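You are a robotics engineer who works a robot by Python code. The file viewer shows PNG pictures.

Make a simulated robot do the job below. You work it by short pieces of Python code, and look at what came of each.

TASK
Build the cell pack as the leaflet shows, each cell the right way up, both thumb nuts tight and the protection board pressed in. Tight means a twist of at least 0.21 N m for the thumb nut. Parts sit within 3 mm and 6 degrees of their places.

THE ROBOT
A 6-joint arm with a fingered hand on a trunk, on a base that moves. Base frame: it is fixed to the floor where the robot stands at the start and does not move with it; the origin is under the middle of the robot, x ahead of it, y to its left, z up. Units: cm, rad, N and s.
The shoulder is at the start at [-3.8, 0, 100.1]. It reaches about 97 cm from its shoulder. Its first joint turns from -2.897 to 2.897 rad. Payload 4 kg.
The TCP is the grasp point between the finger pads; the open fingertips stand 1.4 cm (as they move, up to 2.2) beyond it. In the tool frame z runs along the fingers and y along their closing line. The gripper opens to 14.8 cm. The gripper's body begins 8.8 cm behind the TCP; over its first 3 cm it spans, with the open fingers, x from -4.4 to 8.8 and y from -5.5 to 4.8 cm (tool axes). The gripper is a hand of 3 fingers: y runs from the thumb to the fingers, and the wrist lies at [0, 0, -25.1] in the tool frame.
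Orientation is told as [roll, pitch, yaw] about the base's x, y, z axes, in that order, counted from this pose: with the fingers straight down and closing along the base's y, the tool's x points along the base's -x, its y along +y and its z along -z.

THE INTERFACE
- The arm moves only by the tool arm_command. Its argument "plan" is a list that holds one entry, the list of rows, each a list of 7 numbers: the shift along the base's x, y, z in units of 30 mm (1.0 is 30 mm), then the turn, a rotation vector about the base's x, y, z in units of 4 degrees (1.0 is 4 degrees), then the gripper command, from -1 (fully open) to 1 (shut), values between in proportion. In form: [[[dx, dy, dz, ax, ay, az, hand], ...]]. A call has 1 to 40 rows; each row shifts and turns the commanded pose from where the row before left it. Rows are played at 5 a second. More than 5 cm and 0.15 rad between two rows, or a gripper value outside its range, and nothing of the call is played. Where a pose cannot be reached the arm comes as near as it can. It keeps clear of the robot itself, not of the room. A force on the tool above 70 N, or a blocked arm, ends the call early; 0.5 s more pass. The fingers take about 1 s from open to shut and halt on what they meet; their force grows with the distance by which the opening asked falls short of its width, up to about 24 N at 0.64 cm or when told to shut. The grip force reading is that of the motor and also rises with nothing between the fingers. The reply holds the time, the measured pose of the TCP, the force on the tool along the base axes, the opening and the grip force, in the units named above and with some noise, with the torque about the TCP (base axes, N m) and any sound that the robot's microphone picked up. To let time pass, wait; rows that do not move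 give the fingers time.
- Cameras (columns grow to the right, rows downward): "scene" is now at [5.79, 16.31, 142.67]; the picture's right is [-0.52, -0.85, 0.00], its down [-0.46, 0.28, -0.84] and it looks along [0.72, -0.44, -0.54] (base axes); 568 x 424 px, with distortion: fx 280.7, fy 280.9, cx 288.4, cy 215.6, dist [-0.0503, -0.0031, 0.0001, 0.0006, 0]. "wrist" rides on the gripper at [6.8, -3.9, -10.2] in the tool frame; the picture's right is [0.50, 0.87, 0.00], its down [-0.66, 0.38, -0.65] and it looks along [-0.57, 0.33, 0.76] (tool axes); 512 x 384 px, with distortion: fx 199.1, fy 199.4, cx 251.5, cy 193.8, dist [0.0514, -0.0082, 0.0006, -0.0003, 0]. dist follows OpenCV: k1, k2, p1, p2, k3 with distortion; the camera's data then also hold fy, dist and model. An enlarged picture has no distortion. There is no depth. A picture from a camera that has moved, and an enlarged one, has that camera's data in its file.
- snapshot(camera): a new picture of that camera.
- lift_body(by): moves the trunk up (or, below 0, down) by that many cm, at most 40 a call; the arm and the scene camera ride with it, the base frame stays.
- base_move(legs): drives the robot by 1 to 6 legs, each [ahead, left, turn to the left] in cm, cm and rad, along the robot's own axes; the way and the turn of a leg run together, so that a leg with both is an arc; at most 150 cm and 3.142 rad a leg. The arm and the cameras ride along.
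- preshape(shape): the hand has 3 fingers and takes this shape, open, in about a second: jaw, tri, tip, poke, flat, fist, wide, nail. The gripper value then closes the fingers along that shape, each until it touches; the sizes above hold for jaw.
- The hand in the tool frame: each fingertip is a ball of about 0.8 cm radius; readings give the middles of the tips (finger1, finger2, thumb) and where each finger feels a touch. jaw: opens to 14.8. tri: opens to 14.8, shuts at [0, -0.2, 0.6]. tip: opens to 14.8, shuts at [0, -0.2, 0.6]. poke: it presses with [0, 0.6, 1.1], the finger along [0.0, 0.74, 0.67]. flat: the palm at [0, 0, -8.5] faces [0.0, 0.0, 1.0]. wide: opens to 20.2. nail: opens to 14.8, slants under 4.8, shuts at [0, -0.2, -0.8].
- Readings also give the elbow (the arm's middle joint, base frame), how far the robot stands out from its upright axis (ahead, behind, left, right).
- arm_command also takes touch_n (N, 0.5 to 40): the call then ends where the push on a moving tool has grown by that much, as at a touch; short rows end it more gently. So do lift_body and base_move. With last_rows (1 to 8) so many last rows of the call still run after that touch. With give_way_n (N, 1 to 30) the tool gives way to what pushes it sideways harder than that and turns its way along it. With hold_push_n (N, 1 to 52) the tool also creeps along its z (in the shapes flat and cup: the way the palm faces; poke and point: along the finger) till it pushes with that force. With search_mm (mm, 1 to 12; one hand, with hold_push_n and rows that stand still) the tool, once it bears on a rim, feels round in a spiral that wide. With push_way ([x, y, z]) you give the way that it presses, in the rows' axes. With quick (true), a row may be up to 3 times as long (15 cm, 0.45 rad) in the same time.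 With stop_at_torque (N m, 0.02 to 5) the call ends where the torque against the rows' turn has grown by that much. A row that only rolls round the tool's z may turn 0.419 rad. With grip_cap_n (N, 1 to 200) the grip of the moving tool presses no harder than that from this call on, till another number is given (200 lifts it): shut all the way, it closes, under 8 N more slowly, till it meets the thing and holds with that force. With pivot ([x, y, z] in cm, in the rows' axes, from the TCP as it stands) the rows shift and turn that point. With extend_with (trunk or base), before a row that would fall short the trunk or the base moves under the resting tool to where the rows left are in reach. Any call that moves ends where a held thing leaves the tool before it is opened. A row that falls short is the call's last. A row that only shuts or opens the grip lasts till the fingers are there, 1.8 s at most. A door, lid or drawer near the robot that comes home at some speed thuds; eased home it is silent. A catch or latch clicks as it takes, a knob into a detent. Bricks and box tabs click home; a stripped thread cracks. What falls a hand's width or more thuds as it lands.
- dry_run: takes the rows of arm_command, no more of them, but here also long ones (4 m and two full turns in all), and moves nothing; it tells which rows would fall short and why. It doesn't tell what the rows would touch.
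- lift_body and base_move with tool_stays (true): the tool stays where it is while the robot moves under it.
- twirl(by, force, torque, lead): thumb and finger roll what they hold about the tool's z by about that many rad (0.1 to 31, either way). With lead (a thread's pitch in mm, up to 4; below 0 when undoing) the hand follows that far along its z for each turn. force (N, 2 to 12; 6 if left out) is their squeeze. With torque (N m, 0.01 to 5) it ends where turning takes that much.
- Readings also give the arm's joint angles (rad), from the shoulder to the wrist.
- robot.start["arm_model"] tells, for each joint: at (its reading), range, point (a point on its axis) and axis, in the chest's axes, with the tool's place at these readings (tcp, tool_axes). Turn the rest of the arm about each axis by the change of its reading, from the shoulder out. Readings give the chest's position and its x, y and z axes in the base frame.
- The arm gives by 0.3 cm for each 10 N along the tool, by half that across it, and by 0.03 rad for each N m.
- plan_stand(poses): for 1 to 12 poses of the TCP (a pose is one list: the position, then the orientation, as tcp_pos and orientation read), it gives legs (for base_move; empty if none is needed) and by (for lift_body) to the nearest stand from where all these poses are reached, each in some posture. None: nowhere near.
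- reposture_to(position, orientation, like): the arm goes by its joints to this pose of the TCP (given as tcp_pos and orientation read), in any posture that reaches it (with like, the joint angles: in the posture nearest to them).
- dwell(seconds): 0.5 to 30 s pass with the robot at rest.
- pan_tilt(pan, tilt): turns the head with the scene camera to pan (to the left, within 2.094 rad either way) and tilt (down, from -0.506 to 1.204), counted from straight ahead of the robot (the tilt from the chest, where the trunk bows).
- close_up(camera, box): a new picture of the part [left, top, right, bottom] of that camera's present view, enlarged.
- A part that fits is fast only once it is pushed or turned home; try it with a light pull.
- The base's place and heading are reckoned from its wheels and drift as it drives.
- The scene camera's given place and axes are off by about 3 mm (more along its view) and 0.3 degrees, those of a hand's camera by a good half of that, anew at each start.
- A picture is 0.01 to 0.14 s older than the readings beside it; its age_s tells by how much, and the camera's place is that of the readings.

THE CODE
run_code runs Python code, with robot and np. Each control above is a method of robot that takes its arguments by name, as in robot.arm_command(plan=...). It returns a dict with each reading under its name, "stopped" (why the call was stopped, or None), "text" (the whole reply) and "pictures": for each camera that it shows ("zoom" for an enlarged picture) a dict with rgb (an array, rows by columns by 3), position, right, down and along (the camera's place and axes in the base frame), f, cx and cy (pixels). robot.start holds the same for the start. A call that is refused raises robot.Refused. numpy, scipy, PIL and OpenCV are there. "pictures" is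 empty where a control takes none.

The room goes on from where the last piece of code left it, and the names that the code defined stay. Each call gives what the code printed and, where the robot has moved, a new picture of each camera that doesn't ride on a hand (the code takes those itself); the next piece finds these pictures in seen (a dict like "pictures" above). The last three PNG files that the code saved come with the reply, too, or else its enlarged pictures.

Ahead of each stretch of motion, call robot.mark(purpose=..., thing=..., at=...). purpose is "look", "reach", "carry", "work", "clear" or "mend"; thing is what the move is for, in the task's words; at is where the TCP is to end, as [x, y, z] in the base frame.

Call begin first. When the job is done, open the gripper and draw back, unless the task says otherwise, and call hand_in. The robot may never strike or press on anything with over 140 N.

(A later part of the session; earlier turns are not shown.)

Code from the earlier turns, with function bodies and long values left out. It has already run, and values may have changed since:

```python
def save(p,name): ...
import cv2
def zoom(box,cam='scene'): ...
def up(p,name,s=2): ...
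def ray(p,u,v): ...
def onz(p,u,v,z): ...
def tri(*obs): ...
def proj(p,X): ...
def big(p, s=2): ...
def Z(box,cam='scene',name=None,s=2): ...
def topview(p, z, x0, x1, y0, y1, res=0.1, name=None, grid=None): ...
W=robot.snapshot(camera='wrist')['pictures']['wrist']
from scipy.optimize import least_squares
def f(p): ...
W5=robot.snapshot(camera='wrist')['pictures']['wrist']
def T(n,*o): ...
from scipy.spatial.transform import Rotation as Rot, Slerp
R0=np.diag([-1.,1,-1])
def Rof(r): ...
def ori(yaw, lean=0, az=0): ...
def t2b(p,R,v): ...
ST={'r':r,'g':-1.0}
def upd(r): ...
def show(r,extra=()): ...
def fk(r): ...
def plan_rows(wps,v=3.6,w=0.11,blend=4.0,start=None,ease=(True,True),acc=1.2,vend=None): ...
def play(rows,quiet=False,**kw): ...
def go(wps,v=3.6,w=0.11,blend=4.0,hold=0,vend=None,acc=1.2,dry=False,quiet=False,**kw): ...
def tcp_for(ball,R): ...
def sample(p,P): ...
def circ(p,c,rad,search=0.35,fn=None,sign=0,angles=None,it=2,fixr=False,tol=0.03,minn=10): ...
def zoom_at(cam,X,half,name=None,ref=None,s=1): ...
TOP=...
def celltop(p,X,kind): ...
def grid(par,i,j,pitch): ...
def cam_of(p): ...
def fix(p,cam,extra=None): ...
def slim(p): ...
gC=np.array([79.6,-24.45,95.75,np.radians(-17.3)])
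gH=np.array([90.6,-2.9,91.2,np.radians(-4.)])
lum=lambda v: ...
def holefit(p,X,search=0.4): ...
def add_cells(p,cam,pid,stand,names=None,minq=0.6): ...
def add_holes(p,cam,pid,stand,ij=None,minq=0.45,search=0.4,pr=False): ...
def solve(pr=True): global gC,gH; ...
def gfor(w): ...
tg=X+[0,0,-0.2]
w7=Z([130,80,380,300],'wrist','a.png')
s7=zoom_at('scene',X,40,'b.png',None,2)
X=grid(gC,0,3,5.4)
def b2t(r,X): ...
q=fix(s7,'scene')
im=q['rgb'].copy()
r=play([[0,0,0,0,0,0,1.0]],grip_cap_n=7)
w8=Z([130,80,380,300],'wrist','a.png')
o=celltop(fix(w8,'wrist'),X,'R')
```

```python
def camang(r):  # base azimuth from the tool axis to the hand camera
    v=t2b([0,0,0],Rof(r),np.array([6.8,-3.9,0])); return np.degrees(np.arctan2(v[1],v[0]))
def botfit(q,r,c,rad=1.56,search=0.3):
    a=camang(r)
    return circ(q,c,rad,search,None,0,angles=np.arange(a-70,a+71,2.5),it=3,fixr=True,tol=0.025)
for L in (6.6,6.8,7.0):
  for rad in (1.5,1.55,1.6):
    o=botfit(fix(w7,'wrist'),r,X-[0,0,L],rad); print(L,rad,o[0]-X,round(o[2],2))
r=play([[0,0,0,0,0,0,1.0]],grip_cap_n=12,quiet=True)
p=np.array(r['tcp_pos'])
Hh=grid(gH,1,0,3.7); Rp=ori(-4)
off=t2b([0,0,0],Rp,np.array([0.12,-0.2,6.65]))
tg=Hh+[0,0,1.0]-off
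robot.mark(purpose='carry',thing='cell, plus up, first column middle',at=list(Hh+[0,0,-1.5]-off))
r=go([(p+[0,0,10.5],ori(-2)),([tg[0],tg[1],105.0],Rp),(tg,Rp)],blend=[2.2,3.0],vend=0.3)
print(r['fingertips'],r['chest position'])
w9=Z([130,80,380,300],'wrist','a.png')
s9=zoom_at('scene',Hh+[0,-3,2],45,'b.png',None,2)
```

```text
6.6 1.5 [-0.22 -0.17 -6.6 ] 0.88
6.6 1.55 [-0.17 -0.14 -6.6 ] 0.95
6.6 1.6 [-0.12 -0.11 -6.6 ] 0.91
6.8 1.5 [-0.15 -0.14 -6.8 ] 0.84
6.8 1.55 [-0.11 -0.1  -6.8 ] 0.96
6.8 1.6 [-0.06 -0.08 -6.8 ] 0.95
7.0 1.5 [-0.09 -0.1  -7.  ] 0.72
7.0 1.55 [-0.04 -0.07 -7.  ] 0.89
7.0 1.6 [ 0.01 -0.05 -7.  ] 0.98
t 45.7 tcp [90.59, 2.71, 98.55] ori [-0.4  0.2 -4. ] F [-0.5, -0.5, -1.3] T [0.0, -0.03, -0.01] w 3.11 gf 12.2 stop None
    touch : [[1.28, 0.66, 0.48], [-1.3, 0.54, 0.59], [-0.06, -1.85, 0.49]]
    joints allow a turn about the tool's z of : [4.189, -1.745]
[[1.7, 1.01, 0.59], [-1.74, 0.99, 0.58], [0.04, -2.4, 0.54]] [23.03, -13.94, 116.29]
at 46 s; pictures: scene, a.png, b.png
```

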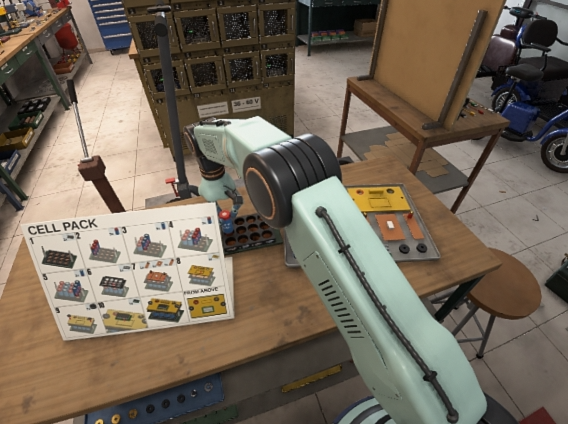

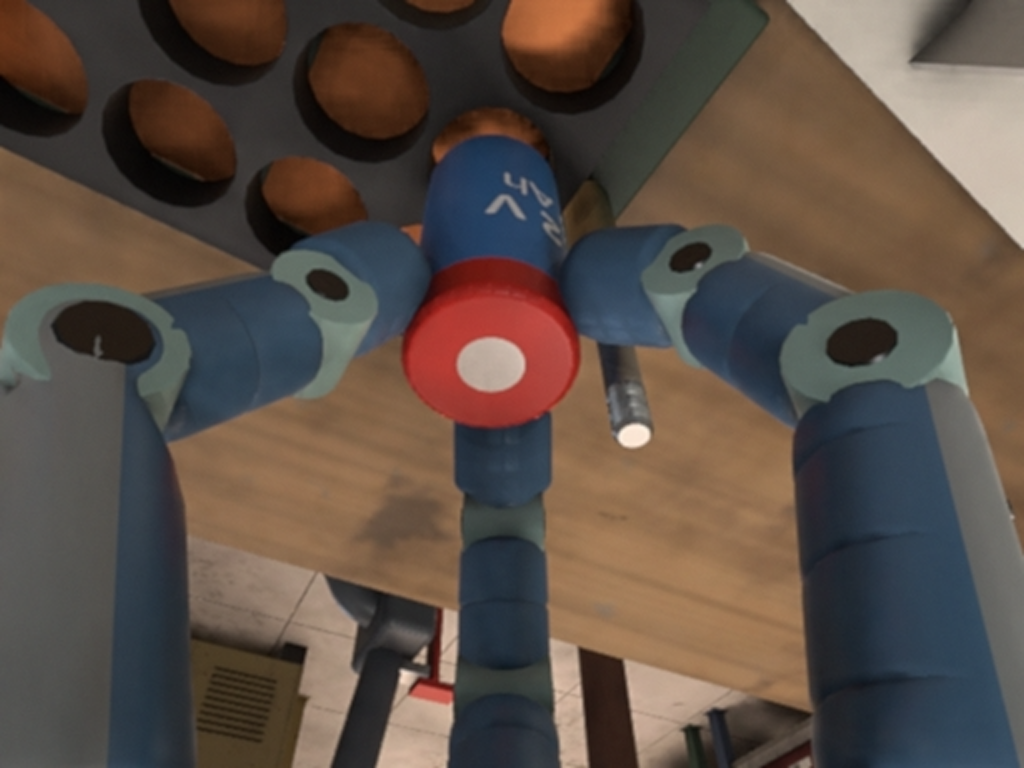

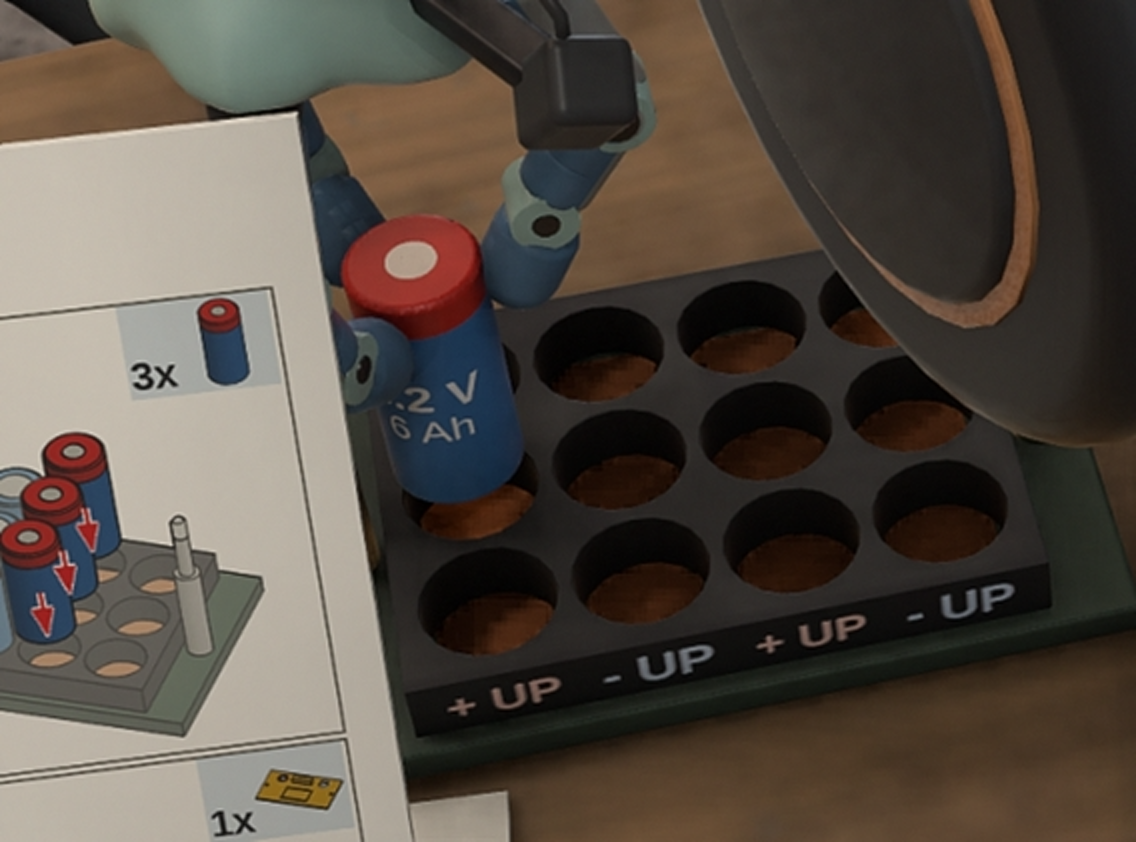

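```python
wH9=Z([110,20,390,230],'wrist',None)
print(add_holes(wH9,'wrist','w9',1,[(0,0),(0,1),(1,1),(1,2),(2,1),(2,2),(0,2),(1,3),(2,3)],pr=True),add_holes(s9,'scene','s9',1,[(0,0),(0,1),(0,2),(0,3),(1,1),(1,2),(2,1),(2,2)]))
solve(2)
def held(r,wp,sp,kind,pr=True,ztop=-0.33):
    qw=fix(wp,'wrist'); top0=t2b(r['tcp_pos'],Rof(r),np.array([0.05,-0.2,ztop]))
    o=celltop(qw,top0,kind); top=o[0]
    ob=botfit(qw,r,top-[0,0,7.0],1.6,0.4)
    out={'top':top,'bot':ob[0]}
    if pr: print('wrist: top',top,'r',round(o[1],3),'tool',b2t(r,top),'bot',ob[0],'q',round(ob[2],2),'tool',b2t(r,ob[0]))
    if sp is not None:
        qs=fix(sp,'scene'); o2=celltop(qs,top,kind)
        d=qs['position']-top; a=np.degrees(np.arctan2(d[1],d[0]))
        ob2=circ(qs,ob[0],1.6,0.35,None,0,angles=np.arange(a-70,a+71,2.5),it=3,fixr=True,tol=0.025)
        if pr: print('scene: top',None if not o2 else (o2[0],round(o2[1],3),round(o2[2],2)),'bot',None if not ob2 else (ob2[0],round(ob2[2],2)))
        out['sbot']=ob2[0] if ob2 else None
    return out
h=held(r,w9,s9,'R'); print('hole',grid(gH,1,0,3.7))
```

```text
0 0 (array([-0.03, -0.03,  0.  ]), np.float64(1.693), np.float64(0.9))
0 1 (array([0.01, 0.  , 0.  ]), np.float64(1.657), np.float64(0.89))
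1 1 (array([ 0.01, -0.01,  0.  ]), np.float64(1.643), np.float64(0.93))
1 2 (array([ 0.02, -0.01,  0.  ]), np.float64(1.644), np.float64(0.9))
2 1 (array([ 0.02, -0.06,  0.  ]), np.float64(1.592), np.float64(0.61))
2 2 (array([ 0.03, -0.01,  0.  ]), np.float64(1.633), np.float64(0.99))
0 2 (array([-0.01,  0.01,  0.  ]), np.float64(1.676), np.float64(0.5))
1 3 (array([0.01, 0.03, 0.  ]), np.float64(1.639), np.float64(0.39))
2 3 (array([0.05, 0.01, 0.  ]), np.float64(1.61), np.float64(0.5))
8 8
rms 0.4501940847174799 n 91
wrist [-0.043  0.024 -0.041] [0.062 0.108 0.067] sd [0.159 0.156 0.165]
scene [-0.098  0.108  0.044] [-0.222 -0.038  0.055]
cells [ 79.724 -24.391  95.309] -17.070254406394756 sd [0.162 0.156 0.164]
holder [89.97  -3.02  90.876] -5.237537681392367 sd [0.164 0.159 0.166] [5.4   3.701] {0: array([-0.045,  0.098,  0.   ])}
s5 [ 0.008 -0.003 -0.   ] [ 0.002  0.012 -0.006]
s6 [-0.004  0.001  0.   ] [-0.    -0.003  0.009]
s7 [-0.002 -0.002  0.   ] [ 0.004 -0.003 -0.   ]
s9 [-0.003  0.005 -0.   ] [-0.009 -0.007 -0.002]
w5 [ 0.002 -0.004  0.011] [ 0.004 -0.014 -0.005]
w6 [-0.024 -0.034 -0.038] [ 0.022 -0.016 -0.004]
w7 [0.018 0.035 0.027] [-0.029  0.049 -0.026]
w9 [ 0.001  0.003 -0.002] [ 0.013 -0.002  0.046]
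wrist: top [90.66  2.69 98.88] r 0.618 tool [-0.07 -0.02 -0.33] bot [90.67  2.67 91.88] q 0.89 tool [-0.11  0.01  6.67]
scene: top (array([90.63,  2.63, 98.88]), np.float64(0.607), np.float64(1.0)) bot (array([90.78,  2.6 , 91.88]), np.float64(1.0))
hole [90.48  2.51 90.88]
at 46 s; pictures: 158_zoom.png
```

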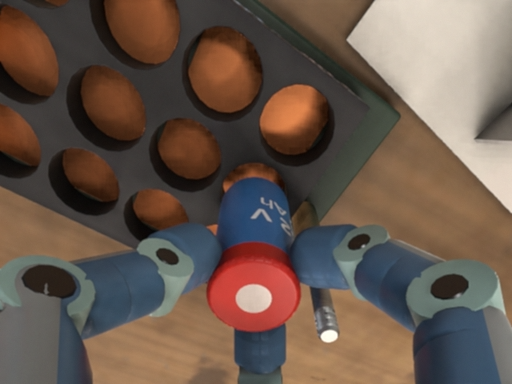

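```python
for k in range(4):
    rr=robot.snapshot(camera='wrist'); pw=rr['pictures']['wrist']
    print(rr.keys() if k==0 else '', rr.get('clock'),rr.get('tcp_pos'),rr.get('orientation'),pw['position'],rr.get('fingertips'))
print(w9['position'],wH9['position'])
```

```text
dict_keys(['stopped', 'text', 'taken', 'pictures']) None None None [ 83.58  -0.52 108.87] None
 None None None [ 83.58  -0.52 108.87] None
 None None None [ 83.58  -0.52 108.87] None
 None None None [ 83.58  -0.52 108.87] None
[ 83.58  -0.52 108.87] [ 83.58  -0.52 108.87]
at 46 s; pictures: none, as the robot has not moved
```

```python
p0=robot.start['pictures'].get('wrist') or W
r0=robot.start
def mount(p,r):
    o,M=cam_of(p); Rt=Rof(r).as_matrix()@R0
    return Rt.T@(o-np.array(r['tcp_pos'])),Rt.T@M
with np.printoptions(precision=4):
    print(mount(W,r0)); print(mount(W5,{'tcp_pos':[56.55,-38.71,127.55],'orientation':[0.003,0,0.001]})); print(mount(w8,{'tcp_pos':[72.28,-30.46,94.97],'orientation':np.radians([0.2,0.1,-2])})); print(mount(w9,r))
print(robot.start['text'][:300])
```

```text
(array([  6.6861,  -4.0666, -10.0607]), array([[ 0.5005, -0.653 , -0.5684],
       [ 0.8658,  0.3794,  0.3264],
       [ 0.0026, -0.6554,  0.7553]]))
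(array([  6.604 ,  -3.9528, -10.1919]), array([[ 0.5012, -0.655 , -0.5655],
       [ 0.8653,  0.3796,  0.3273],
       [ 0.0003, -0.6534,  0.7571]]))
(array([  6.9043,  -3.9073, -10.1617]), array([[ 0.5   , -0.6539, -0.5678],
       [ 0.8661,  0.3776,  0.3276],
       [ 0.0001, -0.6556,  0.7552]]))
(array([  6.8016,  -3.7776, -10.2735]), array([[ 0.4987, -0.6566, -0.5658],
       [ 0.8668,  0.3763,  0.3272],
       [-0.0019, -0.6537,  0.7567]]))
clock: 0.0
tcp_pos: [31.34, -14.18, 111.57]
orientation: [0.001, 0.002, -0.001]
ft_force: [-0.3, 0.9, -0.4]
ft_torque: [0.0, 0.03, -0.04]
width: 14.8
grip_force: 0.0
shape: jaw
fingertips: [[7.12, 4.1, 0.56], [-7.14, 4.14, 0.64], [0.03, -8.17, 0.66]]
joint angles: [0.48, -0.194, 0.0, 1.724, 0.091, 1
at 46 s; pictures: none, as the robot has not moved
```

```python
MT=np.array([6.76,-3.9,-10.18]); a_=np.radians(30); e_=np.arcsin(0.7560)
al=np.array([-np.cos(a_)*np.cos(e_),np.sin(a_)*np.cos(e_),np.sin(e_)]); ri=np.array([np.sin(a_),np.cos(a_),0]); MR=np.array([ri,np.cross(al,ri),al]).T
print(MR)
def pose_of(p):
    o,M=cam_of(p); Rt=Rot.from_matrix(M@MR.T@R0); return {'tcp_pos':o-Rt.as_matrix()@R0@MT,'orientation':Rt.as_euler('xyz')}
def now():
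    p=robot.snapshot(camera='wrist')['pictures']['wrist']; ST['W']=p; return pose_of(p)
def go(wps,v=3.6,w=0.11,blend=4.0,hold=0,vend=None,acc=1.2,dry=False,quiet=False,start=None,**kw):
    rows=plan_rows(wps,v,w,blend,vend=vend,acc=acc,start=start or now())
    rows+=[[0]*6+[rows[-1][6]]]*hold
    if dry:
        print(len(rows),robot.dry_run(plan=[rows])['text']); return rows
    r=play(rows,quiet=True,**kw)
    if not quiet:
        n=now(); show2(r,n)
    return r
def show2(r,n=None):
    n=n or now()
    print('t',r['clock'],'pose',n['tcp_pos'],np.degrees(n['orientation']),'F',r.get('mean force',r['ft_force']),'T',r['ft_torque'],'w',r['width'],'gf',r['grip_force'],'stop',(r['stopped'] or '')[:90])
    known={'clock','tcp_pos','orientation','ft_force','ft_torque','width','grip_force','shape','fingertips','joint angles','elbow','trunk travel left (down, up)','robot x, y, heading','stands out','chest position','chest axes','head pan, tilt','stopped','text','pictures','mean force',"joints allow a turn about the tool's z of"}
    for k in r:
        if k not in known and not k.startswith('stopped in'): print('   ',k,':',r[k])
n=now(); print(n, b2t(n,h['top']),b2t(pose_of(w8),o[0]) if False else '')
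p=n['tcp_pos']; d=np.array([-0.14,-0.12,0])
r=go([(p+d+[0,0,-0.5],Rof(n)),(p+d+[0,0,-3.1],Rof(n))],v=0.4,acc=0.4,blend=0.2,touch_n=3)
print(r['fingertips'])
w10=Z([130,80,380,300],'wrist','a.png')
s10=zoom_at('scene',Hh+[0,-3,2],45,'b.png',None,2)
```

```text
[[ 0.5  -0.65 -0.57]
 [ 0.87  0.38  0.33]
 [ 0.   -0.65  0.76]]
{'tcp_pos': array([90.54,  2.84, 98.63]), 'orientation': array([-0.01,  0.  , -0.07])} [-0.13 -0.14 -0.25] 
t 48.3 pose [90.43  2.68 95.73] [-0.35  0.11 -4.08] F [1.0, -0.6, 0.1] T [0.01, -0.03, 0.0] w 3.1 gf 12.1 stop stopped in row 9: the force on the tool changed by as much as was asked; the commanded pos
    touch : [[1.28, 0.71, 0.44], [-1.3, 0.54, 0.51], [-0.02, -1.91, 0.54]]
[[1.67, 1.07, 0.51], [-1.69, 0.89, 0.5], [0.04, -2.4, 0.54]]
at 48 s; pictures: scene, a.png, b.png
```

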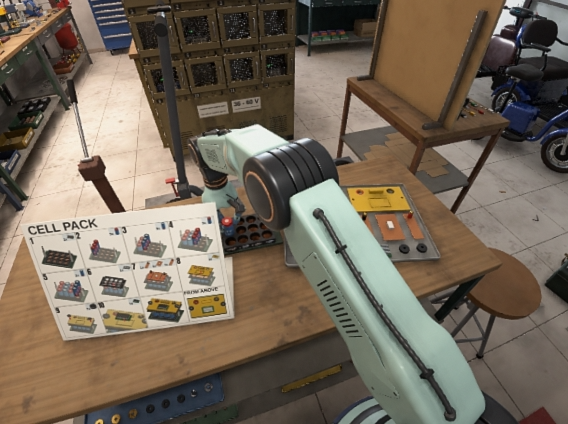

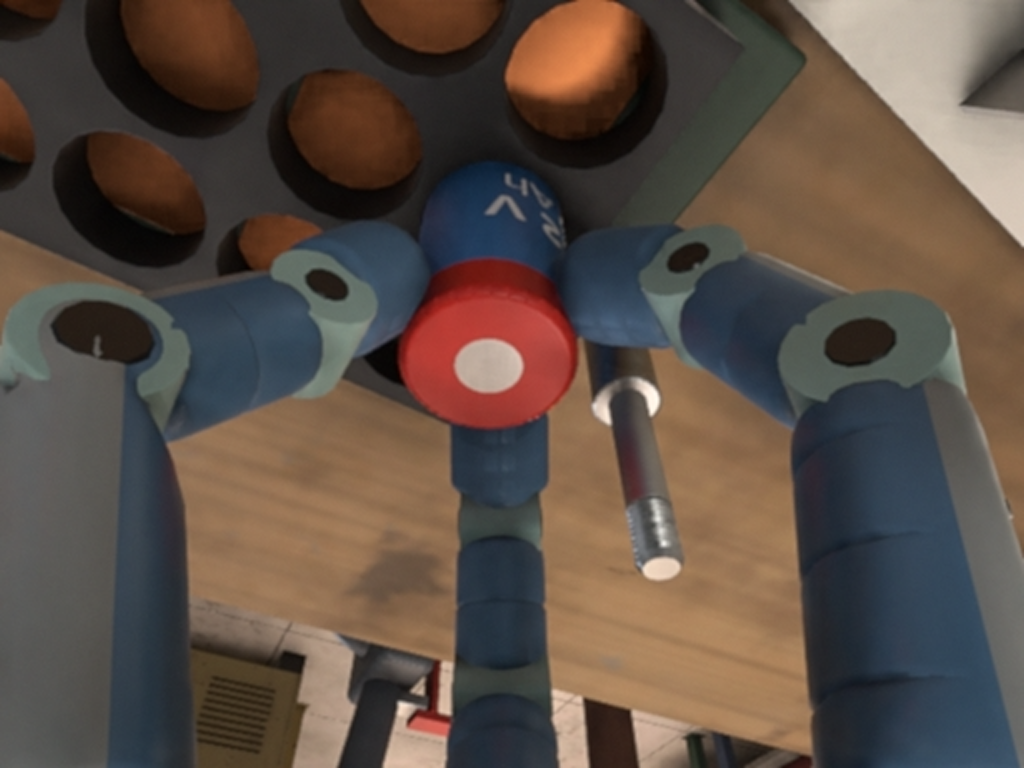

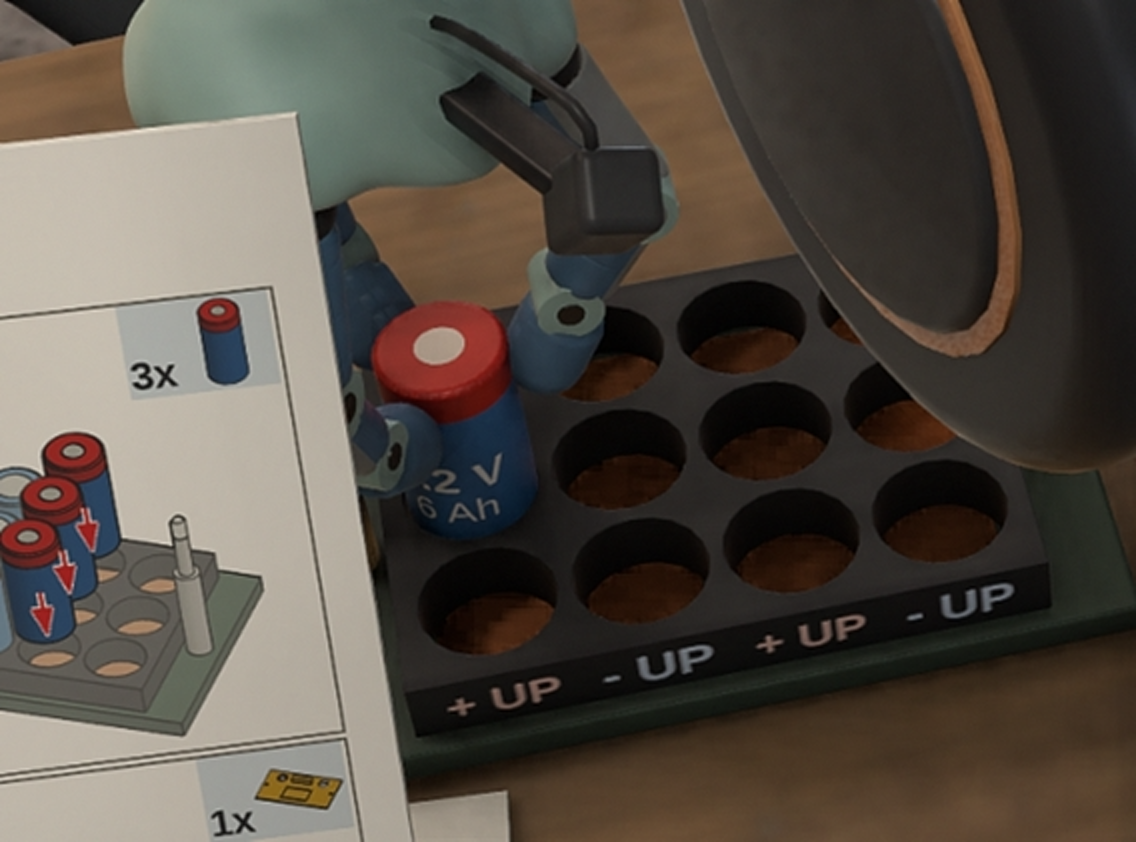

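```python
GC=np.array([0.0,-0.2,0])  # where the three tips centre a cell, tool frame
def release(w=6.0):
    r=play([[0,0,0,0,0,0,gfor(w)]],quiet=True); print('open',r['width'],r['fingertips'],r.get('touch'),[ (k,r[k]) for k in r if 'sound' in k or 'heard' in k]); return r
def to_cell(name,yaw,what,depth=0.7,zt=102.5):
    X=grid(gC,int(name[1]),int(name[2]),5.4); R=ori(yaw)
    tg=X+[0,0,0.55-depth]-t2b([0,0,0],R,GC)
    n=now(); p=n['tcp_pos']
    robot.mark(purpose='reach',thing=what,at=list(tg))
    r=go([([p[0],p[1],zt],Rof(n)),([tg[0],tg[1],zt-1.0],R),(tg,R)],blend=[2.0,2.5],vend=0.35,start=n)
    wq=Z([130,80,380,300],'wrist',None); n=pose_of(wq)
    o=celltop(fix(wq,'wrist'),X,TOP[name]); print('cell top in tool',b2t(n,o[0]),'vs grid',o[0]-X,r['fingertips'])
    return wq
robot.mark(purpose='clear',thing='cell',at=[90.4,2.7,102.5])
release()
wq=to_cell('c13',-4,'second cell, plus up, for the first column'); save(wq,'a.png')
s11=zoom_at('scene',Hh+[0,-3,2],45,'b.png',None,2)
o=celltop(fix(s11,'scene'),np.r_[grid(gH,1,0,3.7)[:2],96.0],'R');print(o[:3],grid(gH,1,0,3.7))
```

```text
open 6.02 [[3.22, 1.97, 0.53], [-3.35, 1.83, 0.54], [0.06, -3.85, 0.57]] None []
t 53.1 pose [ 77.57 -32.04  95.11] [ 0.08 -0.11 -4.15] F [0.3, -0.5, -0.6] T [-0.03, 0.0, -0.01] w 6.03 gf 0.1 stop 
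cell top in tool [ 0.13 -0.13 -0.2 ] vs grid [ 0.09 -0.02  0.  ] [[3.22, 1.97, 0.53], [-3.35, 1.83, 0.54], [0.06, -3.85, 0.57]]
(array([90.56,  2.45, 96.  ]), np.float64(0.6012173894128371), np.float64(1.0)) [90.48  2.51 90.88]
at 53 s; pictures: scene, a.png, b.png
```

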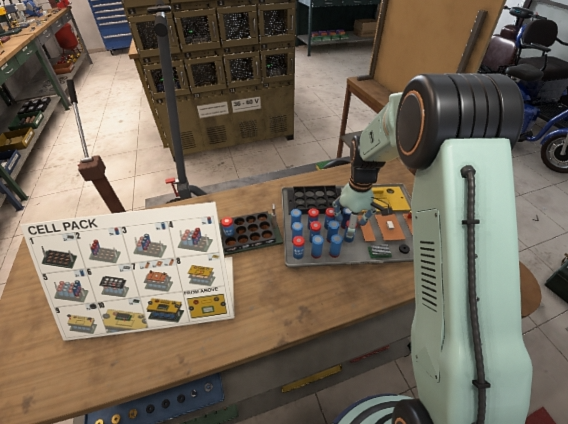

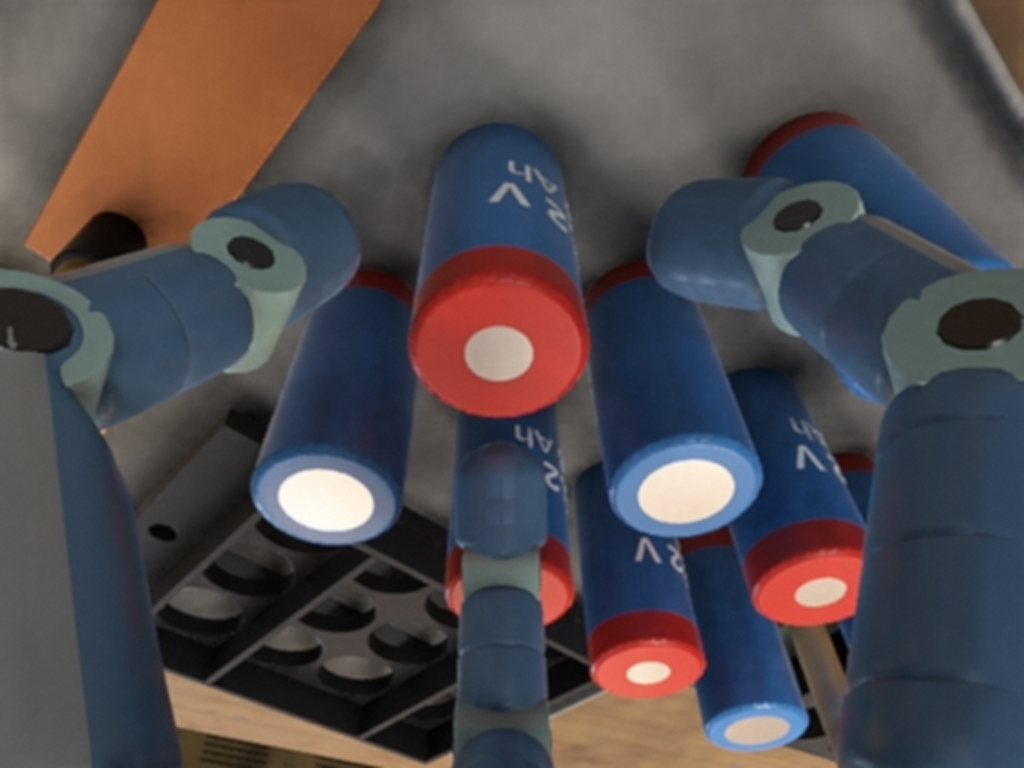

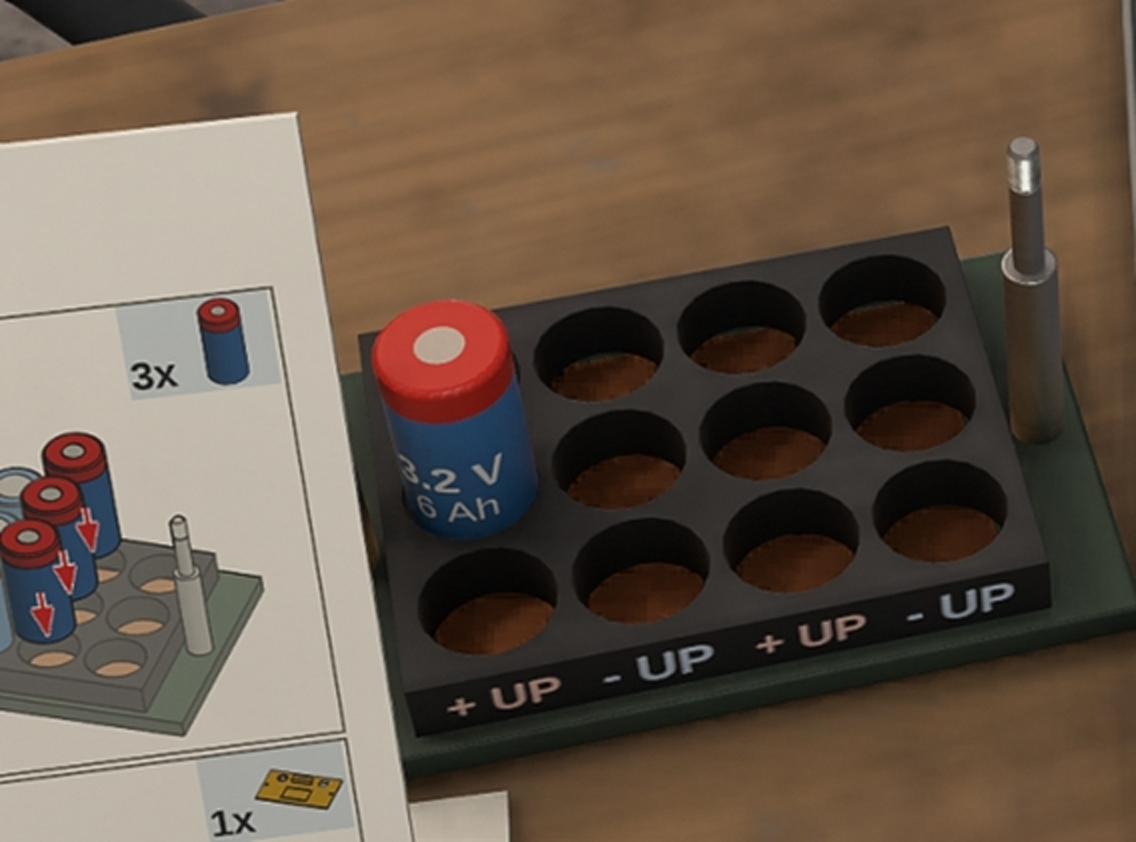

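```python
def post(side):  # side +1 left, -1 right
    return gH[:2]+side*8.75*np.array([-np.sin(gH[3]),np.cos(gH[3])])
def grip_cell():
    r=play([[0,0,0,0,0,0,1.0]],grip_cap_n=7,quiet=True); print('grip',r['width'],r['grip_force'],r['fingertips'],r.get('touch')); return r
def carry_cell(name,i,j,yaw,what,wq,zc=104.0):
    X=grid(gC,int(name[1]),int(name[2]),5.4); n=now(); p=n['tcp_pos']
    ztop=b2t(n,X)[2]; ST['ztop']=ztop
    Hh=grid(gH,i,j,3.7); R=ori(yaw)
    off=t2b([0,0,0],R,np.array([-0.08,-0.15,ztop+7.0]))
    tg=Hh+[0,0,0.8]-off
    robot.mark(purpose='carry',thing=what,at=list(tg-[0,0,2.4]))
    a,b=p[:2],tg[:2]; u=(b-a)/np.linalg.norm(b-a); rel=post(-1)-a; s=rel@u; dist=abs(rel[0]*u[1]-rel[1]*u[0]); L=np.linalg.norm(b-a)
    if s>L: dist=np.linalg.norm(post(-1)-b)
    if dist<3.8:
        if L-s>9:
            m=a+u*s; f=s/L
            wps=[([p[0],p[1],zc+1],Rof(n)),([m[0],m[1],107.6],Rot.from_rotvec((R*Rof(n).inv()).as_rotvec()*f)*Rof(n)),([b[0],b[1],zc+1.0],R),(tg,R)]; bl=[2.5,4,2.0]
        else:
            wps=[([p[0],p[1],zc+2.5],Rof(n)),([b[0],b[1],107.4],R),(tg,R)]; bl=[3.5,1.2]
    else:
        wps=[([p[0],p[1],zc+0.8],Rof(n)),([b[0],b[1],zc+0.8],R),(tg,R)]; bl=[2.5,1.8]
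    rows=plan_rows(wps,blend=bl,vend=0.35,start=n)
    dr=robot.dry_run(plan=[rows])
    if 'every row' not in dr['text']: print(dr['text']); return None
    r=play(rows,quiet=True,grip_cap_n=12); show2(r); print(r['fingertips'],'post dist',round(dist,1))
    return look_cell(name,i,j)
def look_cell(name,i,j):
    Hh=grid(gH,i,j,3.7)
    wq=Z([130,60,380,280],'wrist','a.png'); n=pose_of(wq)
    sq=zoom_at('scene',Hh+[0,0,2.5],40,'b.png',None,2)
    h=held(n,wq,sq,TOP[name],ztop=ST['ztop'])
    qw=fix(wq,'wrist'); qs=fix(sq,'scene'); ew=[];es=[]
    for a in range(3):
        for b in range(4):
            if (a,b) in FILLED or (a,b)==(i,j) or abs(a-i)>1 or abs(b-j)>2: continue
            Xh=grid(gH,a,b,3.7)
            o=holefit(qw,Xh,0.25)
            if o and o[2]>0.7 and abs(o[1]-1.64)<0.03: ew.append((o[0]-Xh)[:2])
            o=holefit(qs,Xh,0.25)
            if o and o[2]>0.7 and abs(o[1]-1.64)<0.03: es.append((o[0]-Xh)[:2])
    ew=np.median(ew,0) if ew else np.zeros(2); es=np.median(es,0) if es else np.zeros(2)
    a=np.radians(camang(n)); dw=h['bot'][:2]+0.04*np.array([np.cos(a),np.sin(a)])-Hh[:2]-ew
    ds=None if h.get('sbot') is None else h['sbot'][:2]+[-0.1,0.02]-Hh[:2]-es
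    print('pocket shifts',ew,es,'| end minus pocket: wrist',dw,'scene',ds,'height',round(h['bot'][2]-Hh[2],2))
    return dw,ds,h,wq,sq
FILLED={(1,0)}
grip_cell()
res=carry_cell('c13',2,0,-44,'cell, plus up, first column back',wq)
```

```text
grip 2.93 3.4 [[2.31, 1.31, 0.68], [-1.51, 0.84, 0.62], [-0.03, -2.54, 0.58]] [[1.75, 0.83, 0.63], [-0.83, 0.56, 0.62], [0.23, -1.81, 0.58]]
t 59.3 pose [94.25  2.37 98.43] [  0.06  -0.26 -43.66] F [-0.1, 0.2, -1.0] T [0.01, 0.03, 0.0] w 2.89 gf 12.0 stop 
    touch : [[1.76, 0.93, 0.47], [-0.83, 0.61, 0.48], [0.25, -1.75, 0.51]]
[[2.09, 1.35, 0.55], [-1.28, 0.79, 0.48], [0.02, -2.18, 0.44]] post dist 1.6
wrist: top [93.92  2.62 98.59] r 0.623 tool [ 0.41 -0.05 -0.17] bot [94.26  2.51 91.59] q 0.56 tool [0.12 0.1  6.83]
scene: top (array([93.86,  2.82, 98.59]), np.float64(0.618), np.float64(1.0)) bot (array([94.69,  2.3 , 91.59]), np.float64(0.53))
pocket shifts [ 0.14 -0.18] [0.05 0.01] | end minus pocket: wrist [-0.07  0.53] scene [0.38 0.14] height 0.72
at 59 s; pictures: scene, a.png, b.png
```

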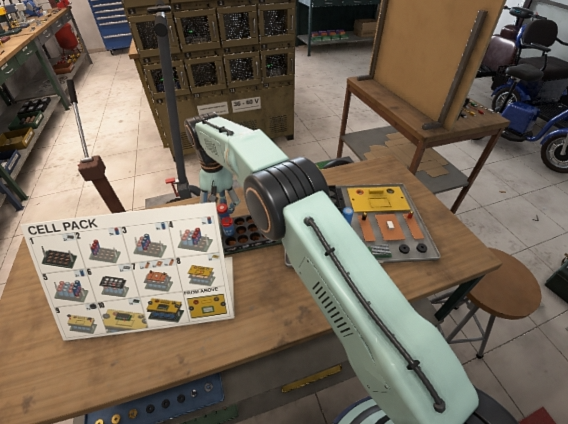

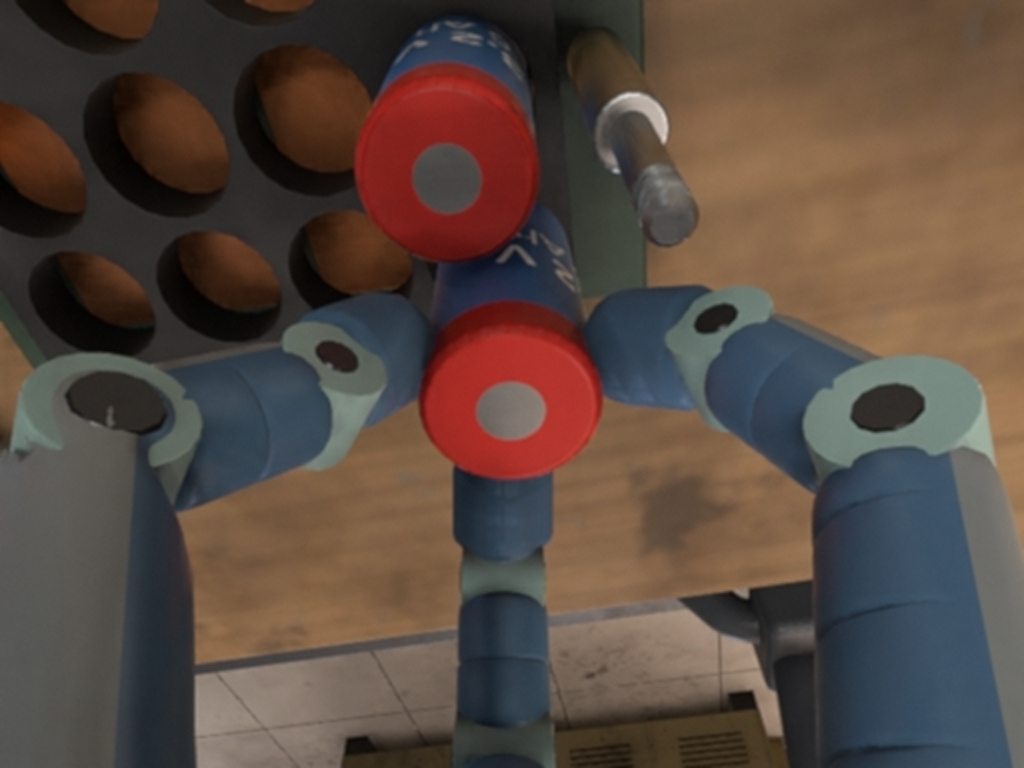

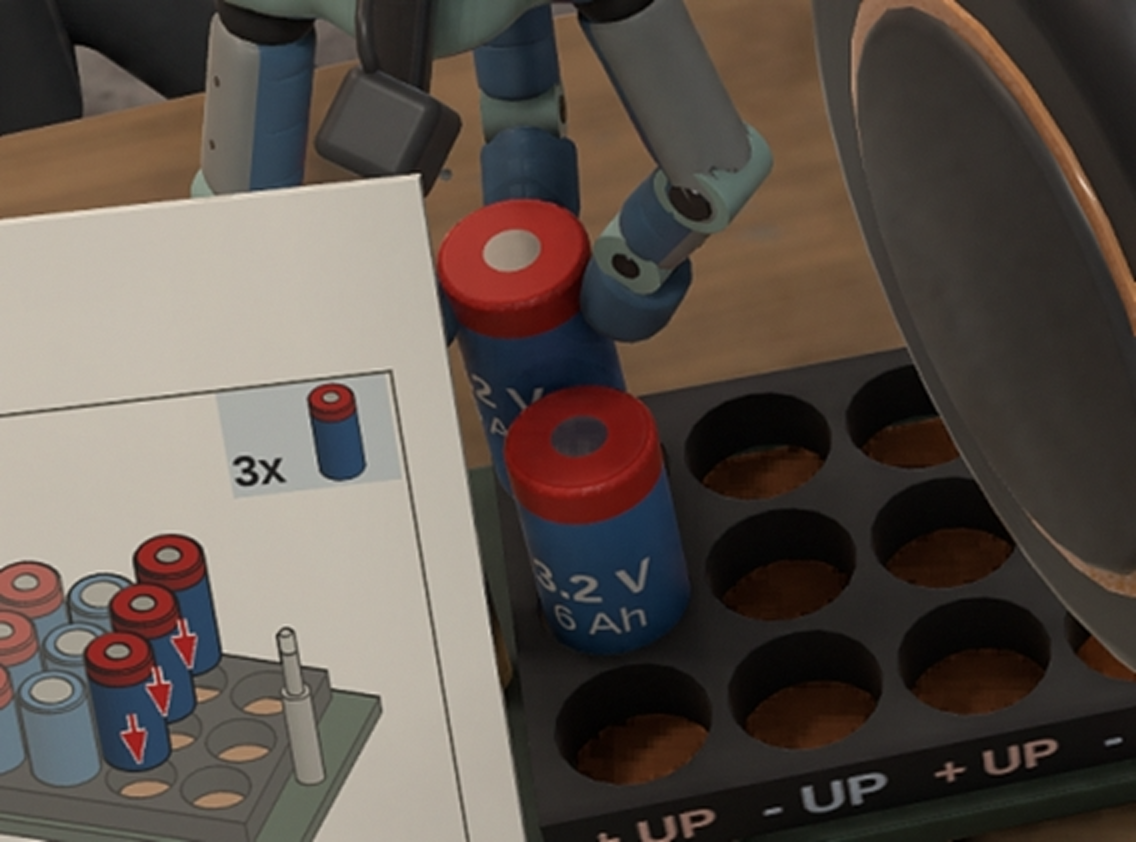

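```python
dw,ds,h,w12,s12=res
print(add_holes(w12,'wrist','w12',1,[(1,2),(1,3),(2,2),(2,3),(0,2),(0,3),(1,1),(2,1)],minq=0.6,pr=True),add_holes(s12,'scene','s12',1,[(0,0),(0,1),(0,2),(1,1),(2,1),(1,2)]))
print(add_cells(wq,'wrist','w11',1,['c13','c23','c12','c11','c21']))
solve(2)
wz=Z([215,95,305,200],'wrist','a.png')
save({'rgb':cv2.resize(wq['rgb'][90:450,340:680],None,fx=2.2,fy=2.2,interpolation=cv2.INTER_CUBIC)},'b.png')
```

```text
1 2 (array([ 0.14, -0.17,  0.  ]), np.float64(1.642), np.float64(0.78))
1 3 (array([ 0.19, -0.18,  0.  ]), np.float64(1.589), np.float64(0.49))
2 2 (array([ 0.13, -0.18,  0.  ]), np.float64(1.629), np.float64(0.81))
2 3 (array([ 0.13, -0.19,  0.  ]), np.float64(1.626), np.float64(0.74))
0 2 (array([ 0.2 , -0.23,  0.  ]), np.float64(1.57), np.float64(0.31))
0 3 None
1 1 (array([ 0.14, -0.18,  0.  ]), np.float64(1.64), np.float64(0.72))
2 1 (array([ 0.15, -0.18,  0.  ]), np.float64(1.632), np.float64(0.62))
5 6
5
rms 0.43311785259079033 n 107
wrist [-0.164 -0.137 -0.191] [0.055 0.103 0.044] sd [0.07  0.118 0.13 ]
scene [0.124 0.12  0.001] [-0.224 -0.016  0.052]
cells [ 79.603 -24.615  95.336] -17.075784658489187 sd [0.063 0.066 0.163]
holder [89.853 -3.247 90.901] -5.249008239771518 sd [0.066 0.065 0.165] [5.4 3.7] {0: array([-0.048,  0.097,  0.   ])}
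s12 [ 0.004  0.006 -0.001] [-0.012  0.007 -0.003]
s5 [ 0.008 -0.004 -0.   ] [ 0.003  0.009 -0.007]
s6 [-0.004 -0.001  0.001] [ 0.003 -0.004  0.013]
s7 [-0.002 -0.003  0.   ] [ 0.007 -0.005 -0.001]
s9 [-0.004  0.003  0.   ] [-0.005 -0.008 -0.001]
w11 [ 0.028 -0.03   0.012] [ 0.033  0.048 -0.026]
w12 [ 0.007 -0.008 -0.006] [ 0.016  0.012 -0.006]
w5 [ 0.002 -0.003  0.009] [-0.003 -0.015  0.008]
w6 [-0.032 -0.024 -0.044] [ 0.009 -0.03   0.008]
w7 [0.006 0.048 0.024] [-0.044  0.032 -0.015]
w9 [-0.015  0.012 -0.   ] [-0.002 -0.031  0.038]
at 59 s; pictures: a.png, b.png
```

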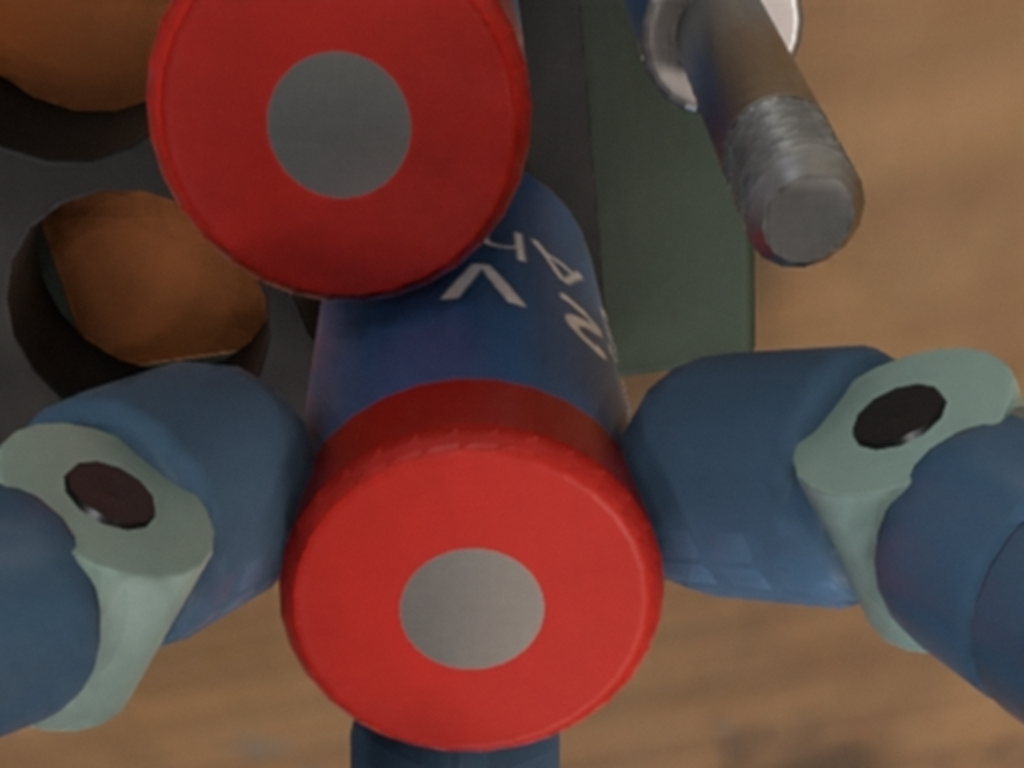

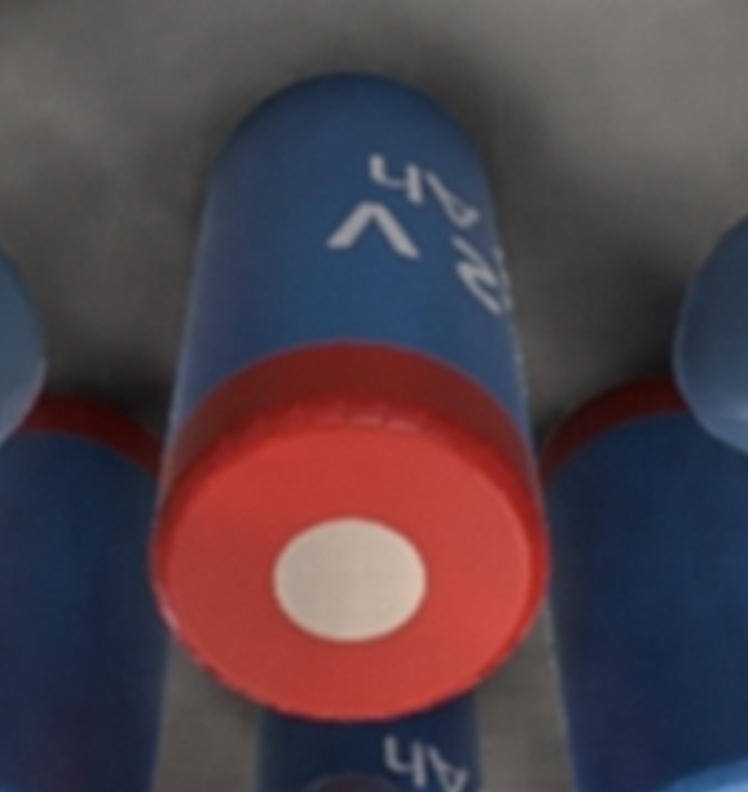

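```python
def raydist(o,d,top,ax,R=1.6,L=7.0,f=0.2):
    # signed distance between a ray and a rounded cylinder
    t0=(top+ax*L/2-o)@d; t=t0+np.linspace(-5,5,801)
    P=o+t[:,None]*d-top; h=P@ax; rho=np.linalg.norm(P-h[:,None]*ax,axis=1)
    a=rho-(R-f); b=np.abs(h-L/2)-(L/2-f)
    return (np.hypot(np.maximum(a,0),np.maximum(b,0))+np.minimum(np.maximum(a,b),0)-f).min()
def snap_edges(q,pts,nrm,half=6):
    from scipy.ndimage import map_coordinates,gaussian_filter1d
    im=np.asarray(q['rgb']).astype(np.float32); t=np.arange(-half,half+.01,0.25); out=[];st=[]
    for p_,n_ in zip(pts,nrm):
        P=p_+t[:,None]*n_
        v=np.stack([map_coordinates(im[...,c],[P[:,1],P[:,0]],order=1,mode='nearest') for c in range(3)],1)
        g=np.linalg.norm(gaussian_filter1d(v,4,axis=0,order=1,mode='nearest'),axis=1); j=g.argmax(); out.append(P[j]); st.append(g[j])
    return np.array(out),np.array(st)
def cylfit(views,top0,kind,z_sd=0.05):
    """views: list of (picture, silhouette pixels, disc pixel or None)"""
    rays=[ray(q,*uv) for q,pts,_ in views for uv in pts]; disc=[ray(q,*c) for q,_,c in views if c is not None]
    def res(x):
        top=x[:3]; ax=np.array([x[3],x[4],-7.0]); ax/=np.linalg.norm(ax)
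        e=[raydist(o,d,top,ax)/0.015 for o,d in rays]
        for o,d in disc: e+=list(np.cross(top-o,d)/0.008)
        return np.r_[e,(x[2]-top0[2])/z_sd]
    s=least_squares(res,np.r_[top0,0,0],loss='soft_l1',diff_step=None,x_scale=0.05)
    return s.x[:3],s.x[:3]+[s.x[3],s.x[4],-7.0],s.fun
qz=fix(wz,'wrist'); n=pose_of(wz)
top=celltop(qz,h['top'],'R')[0]
pts=[(526,174),(548,187),(567,207),(582,232),(598,290),(612,350),(626,410),(319,305),(312,360),(306,420),(282,605),(662,590),(470,749)]
t_,b_,e=cylfit([(qz,pts,proj(qz,top)[0])],top,'R',0.3); print(t_,b_,b2t(n,t_),b2t(n,b_),e.round(1))
q0=fix(wq,'wrist'); X=grid(gC,1,3,5.4); top=celltop(q0,X,'R')[0]
pts0=np.array([(350,72),(300,81),(255,108),(222,150),(400,83),(450,115),(480,160),(200,240),(180,350),(505,255),(525,390),(150,565),(548,560),(350,720)])/2.2+[340-.27,90-.27]
t_,b_,e=cylfit([(q0,pts0,proj(q0,top)[0])],top,'R',0.3); print(t_,b_,b2t(pose_of(wq),t_),b2t(pose_of(wq),b_),e.round(1))
print('hole',grid(gH,2,0,3.7),n)
```

```text
[93.56  2.59 98.78] [93.89  2.43 91.78] [ 0.65 -0.32 -0.36] [ 0.34 -0.21  6.64] [-1.3  0.1  0.2  0.3  0.2  0.3  0.3  1.3  0.5 -1.4 -0.2  0.1 -0.4 -0.4 -0.1 -0.2  0.6]
[ 77.16 -32.43  95.52] [ 77.22 -32.4   88.52] [ 0.39 -0.42 -0.41] [ 0.34 -0.4   6.59] [ 0.9  0.4 -0.3 -0.4 -0.4 -0.5 -0.9 -0.   0.9  2.9  0.9 -0.2 -0.6 -0.4  0.1 -0.3 -0.   0.6]
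hole [94.04  1.94 90.9 ] {'tcp_pos': array([94.25,  2.37, 98.43]), 'orientation': array([ 0.  , -0.  , -0.76])}
at 59 s; pictures: none, as the robot has not moved
```

```python
def insert(i,j,top,bot,depth,k=1.0,shift=(0,0),tn=3):
    n=now(); p=n['tcp_pos']; R=Rof(n); Hh=grid(gH,i,j,3.7)+np.r_[shift,0]
    ax=np.array(bot)-np.array(top); ax/=np.linalg.norm(ax)
    rv=np.cross(ax,[0,0,-1.]); dR=Rot.from_rotvec(rv*k); R2=dR*R
    off=dR.apply(np.array(bot)-p)
    h0=bot[2]-Hh[2]
    wps=[(Hh+[0,0,min(h0,max(0.45,h0-2.5)) if h0<1.5 else 0.8]-off,R2),(Hh+[0,0,-depth]-off,R2)]
    rows=plan_rows(wps,v=0.45,w=0.02,blend=0.15,acc=0.4,start=n)
    dr=robot.dry_run(plan=[rows])
    if 'every row' not in dr['text']: print(dr['text']); return None
    r=play(rows,quiet=True,touch_n=tn); n2=now(); show2(r,n2)
    print('tilt',np.degrees(np.linalg.norm(rv)).round(1),'end depth',round(Hh[2]-(n2['tcp_pos']+off)[2],2),'lateral',(n2['tcp_pos']+off-Hh)[:2])
    return Hh[2]-(n2['tcp_pos']+off)[2]
dep=insert(2,0,[93.71,2.55,98.59],[93.98,2.41,91.59],1.8,k=0.8)
w=Z([130,60,380,280],'wrist','a.png'); s=zoom_at('scene',grid(gH,2,0,3.7)+[0,0,2.5],40,'b.png',None,2)
```

```text
t 61.4 pose [94.35  1.93 95.94] [ -0.24   1.9  -43.61] F [1.7, 1.5, -1.8] T [0.03, -0.07, 0.03] w 2.9 gf 12.3 stop 
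    touch : [[1.75, 0.87, 0.47], [-0.77, 0.63, 0.48], [0.25, -1.65, 0.46]]
tilt 2.5 end depth 1.78 lateral [-0.18  0.13]
at 61 s; pictures: scene, a.png, b.png
```

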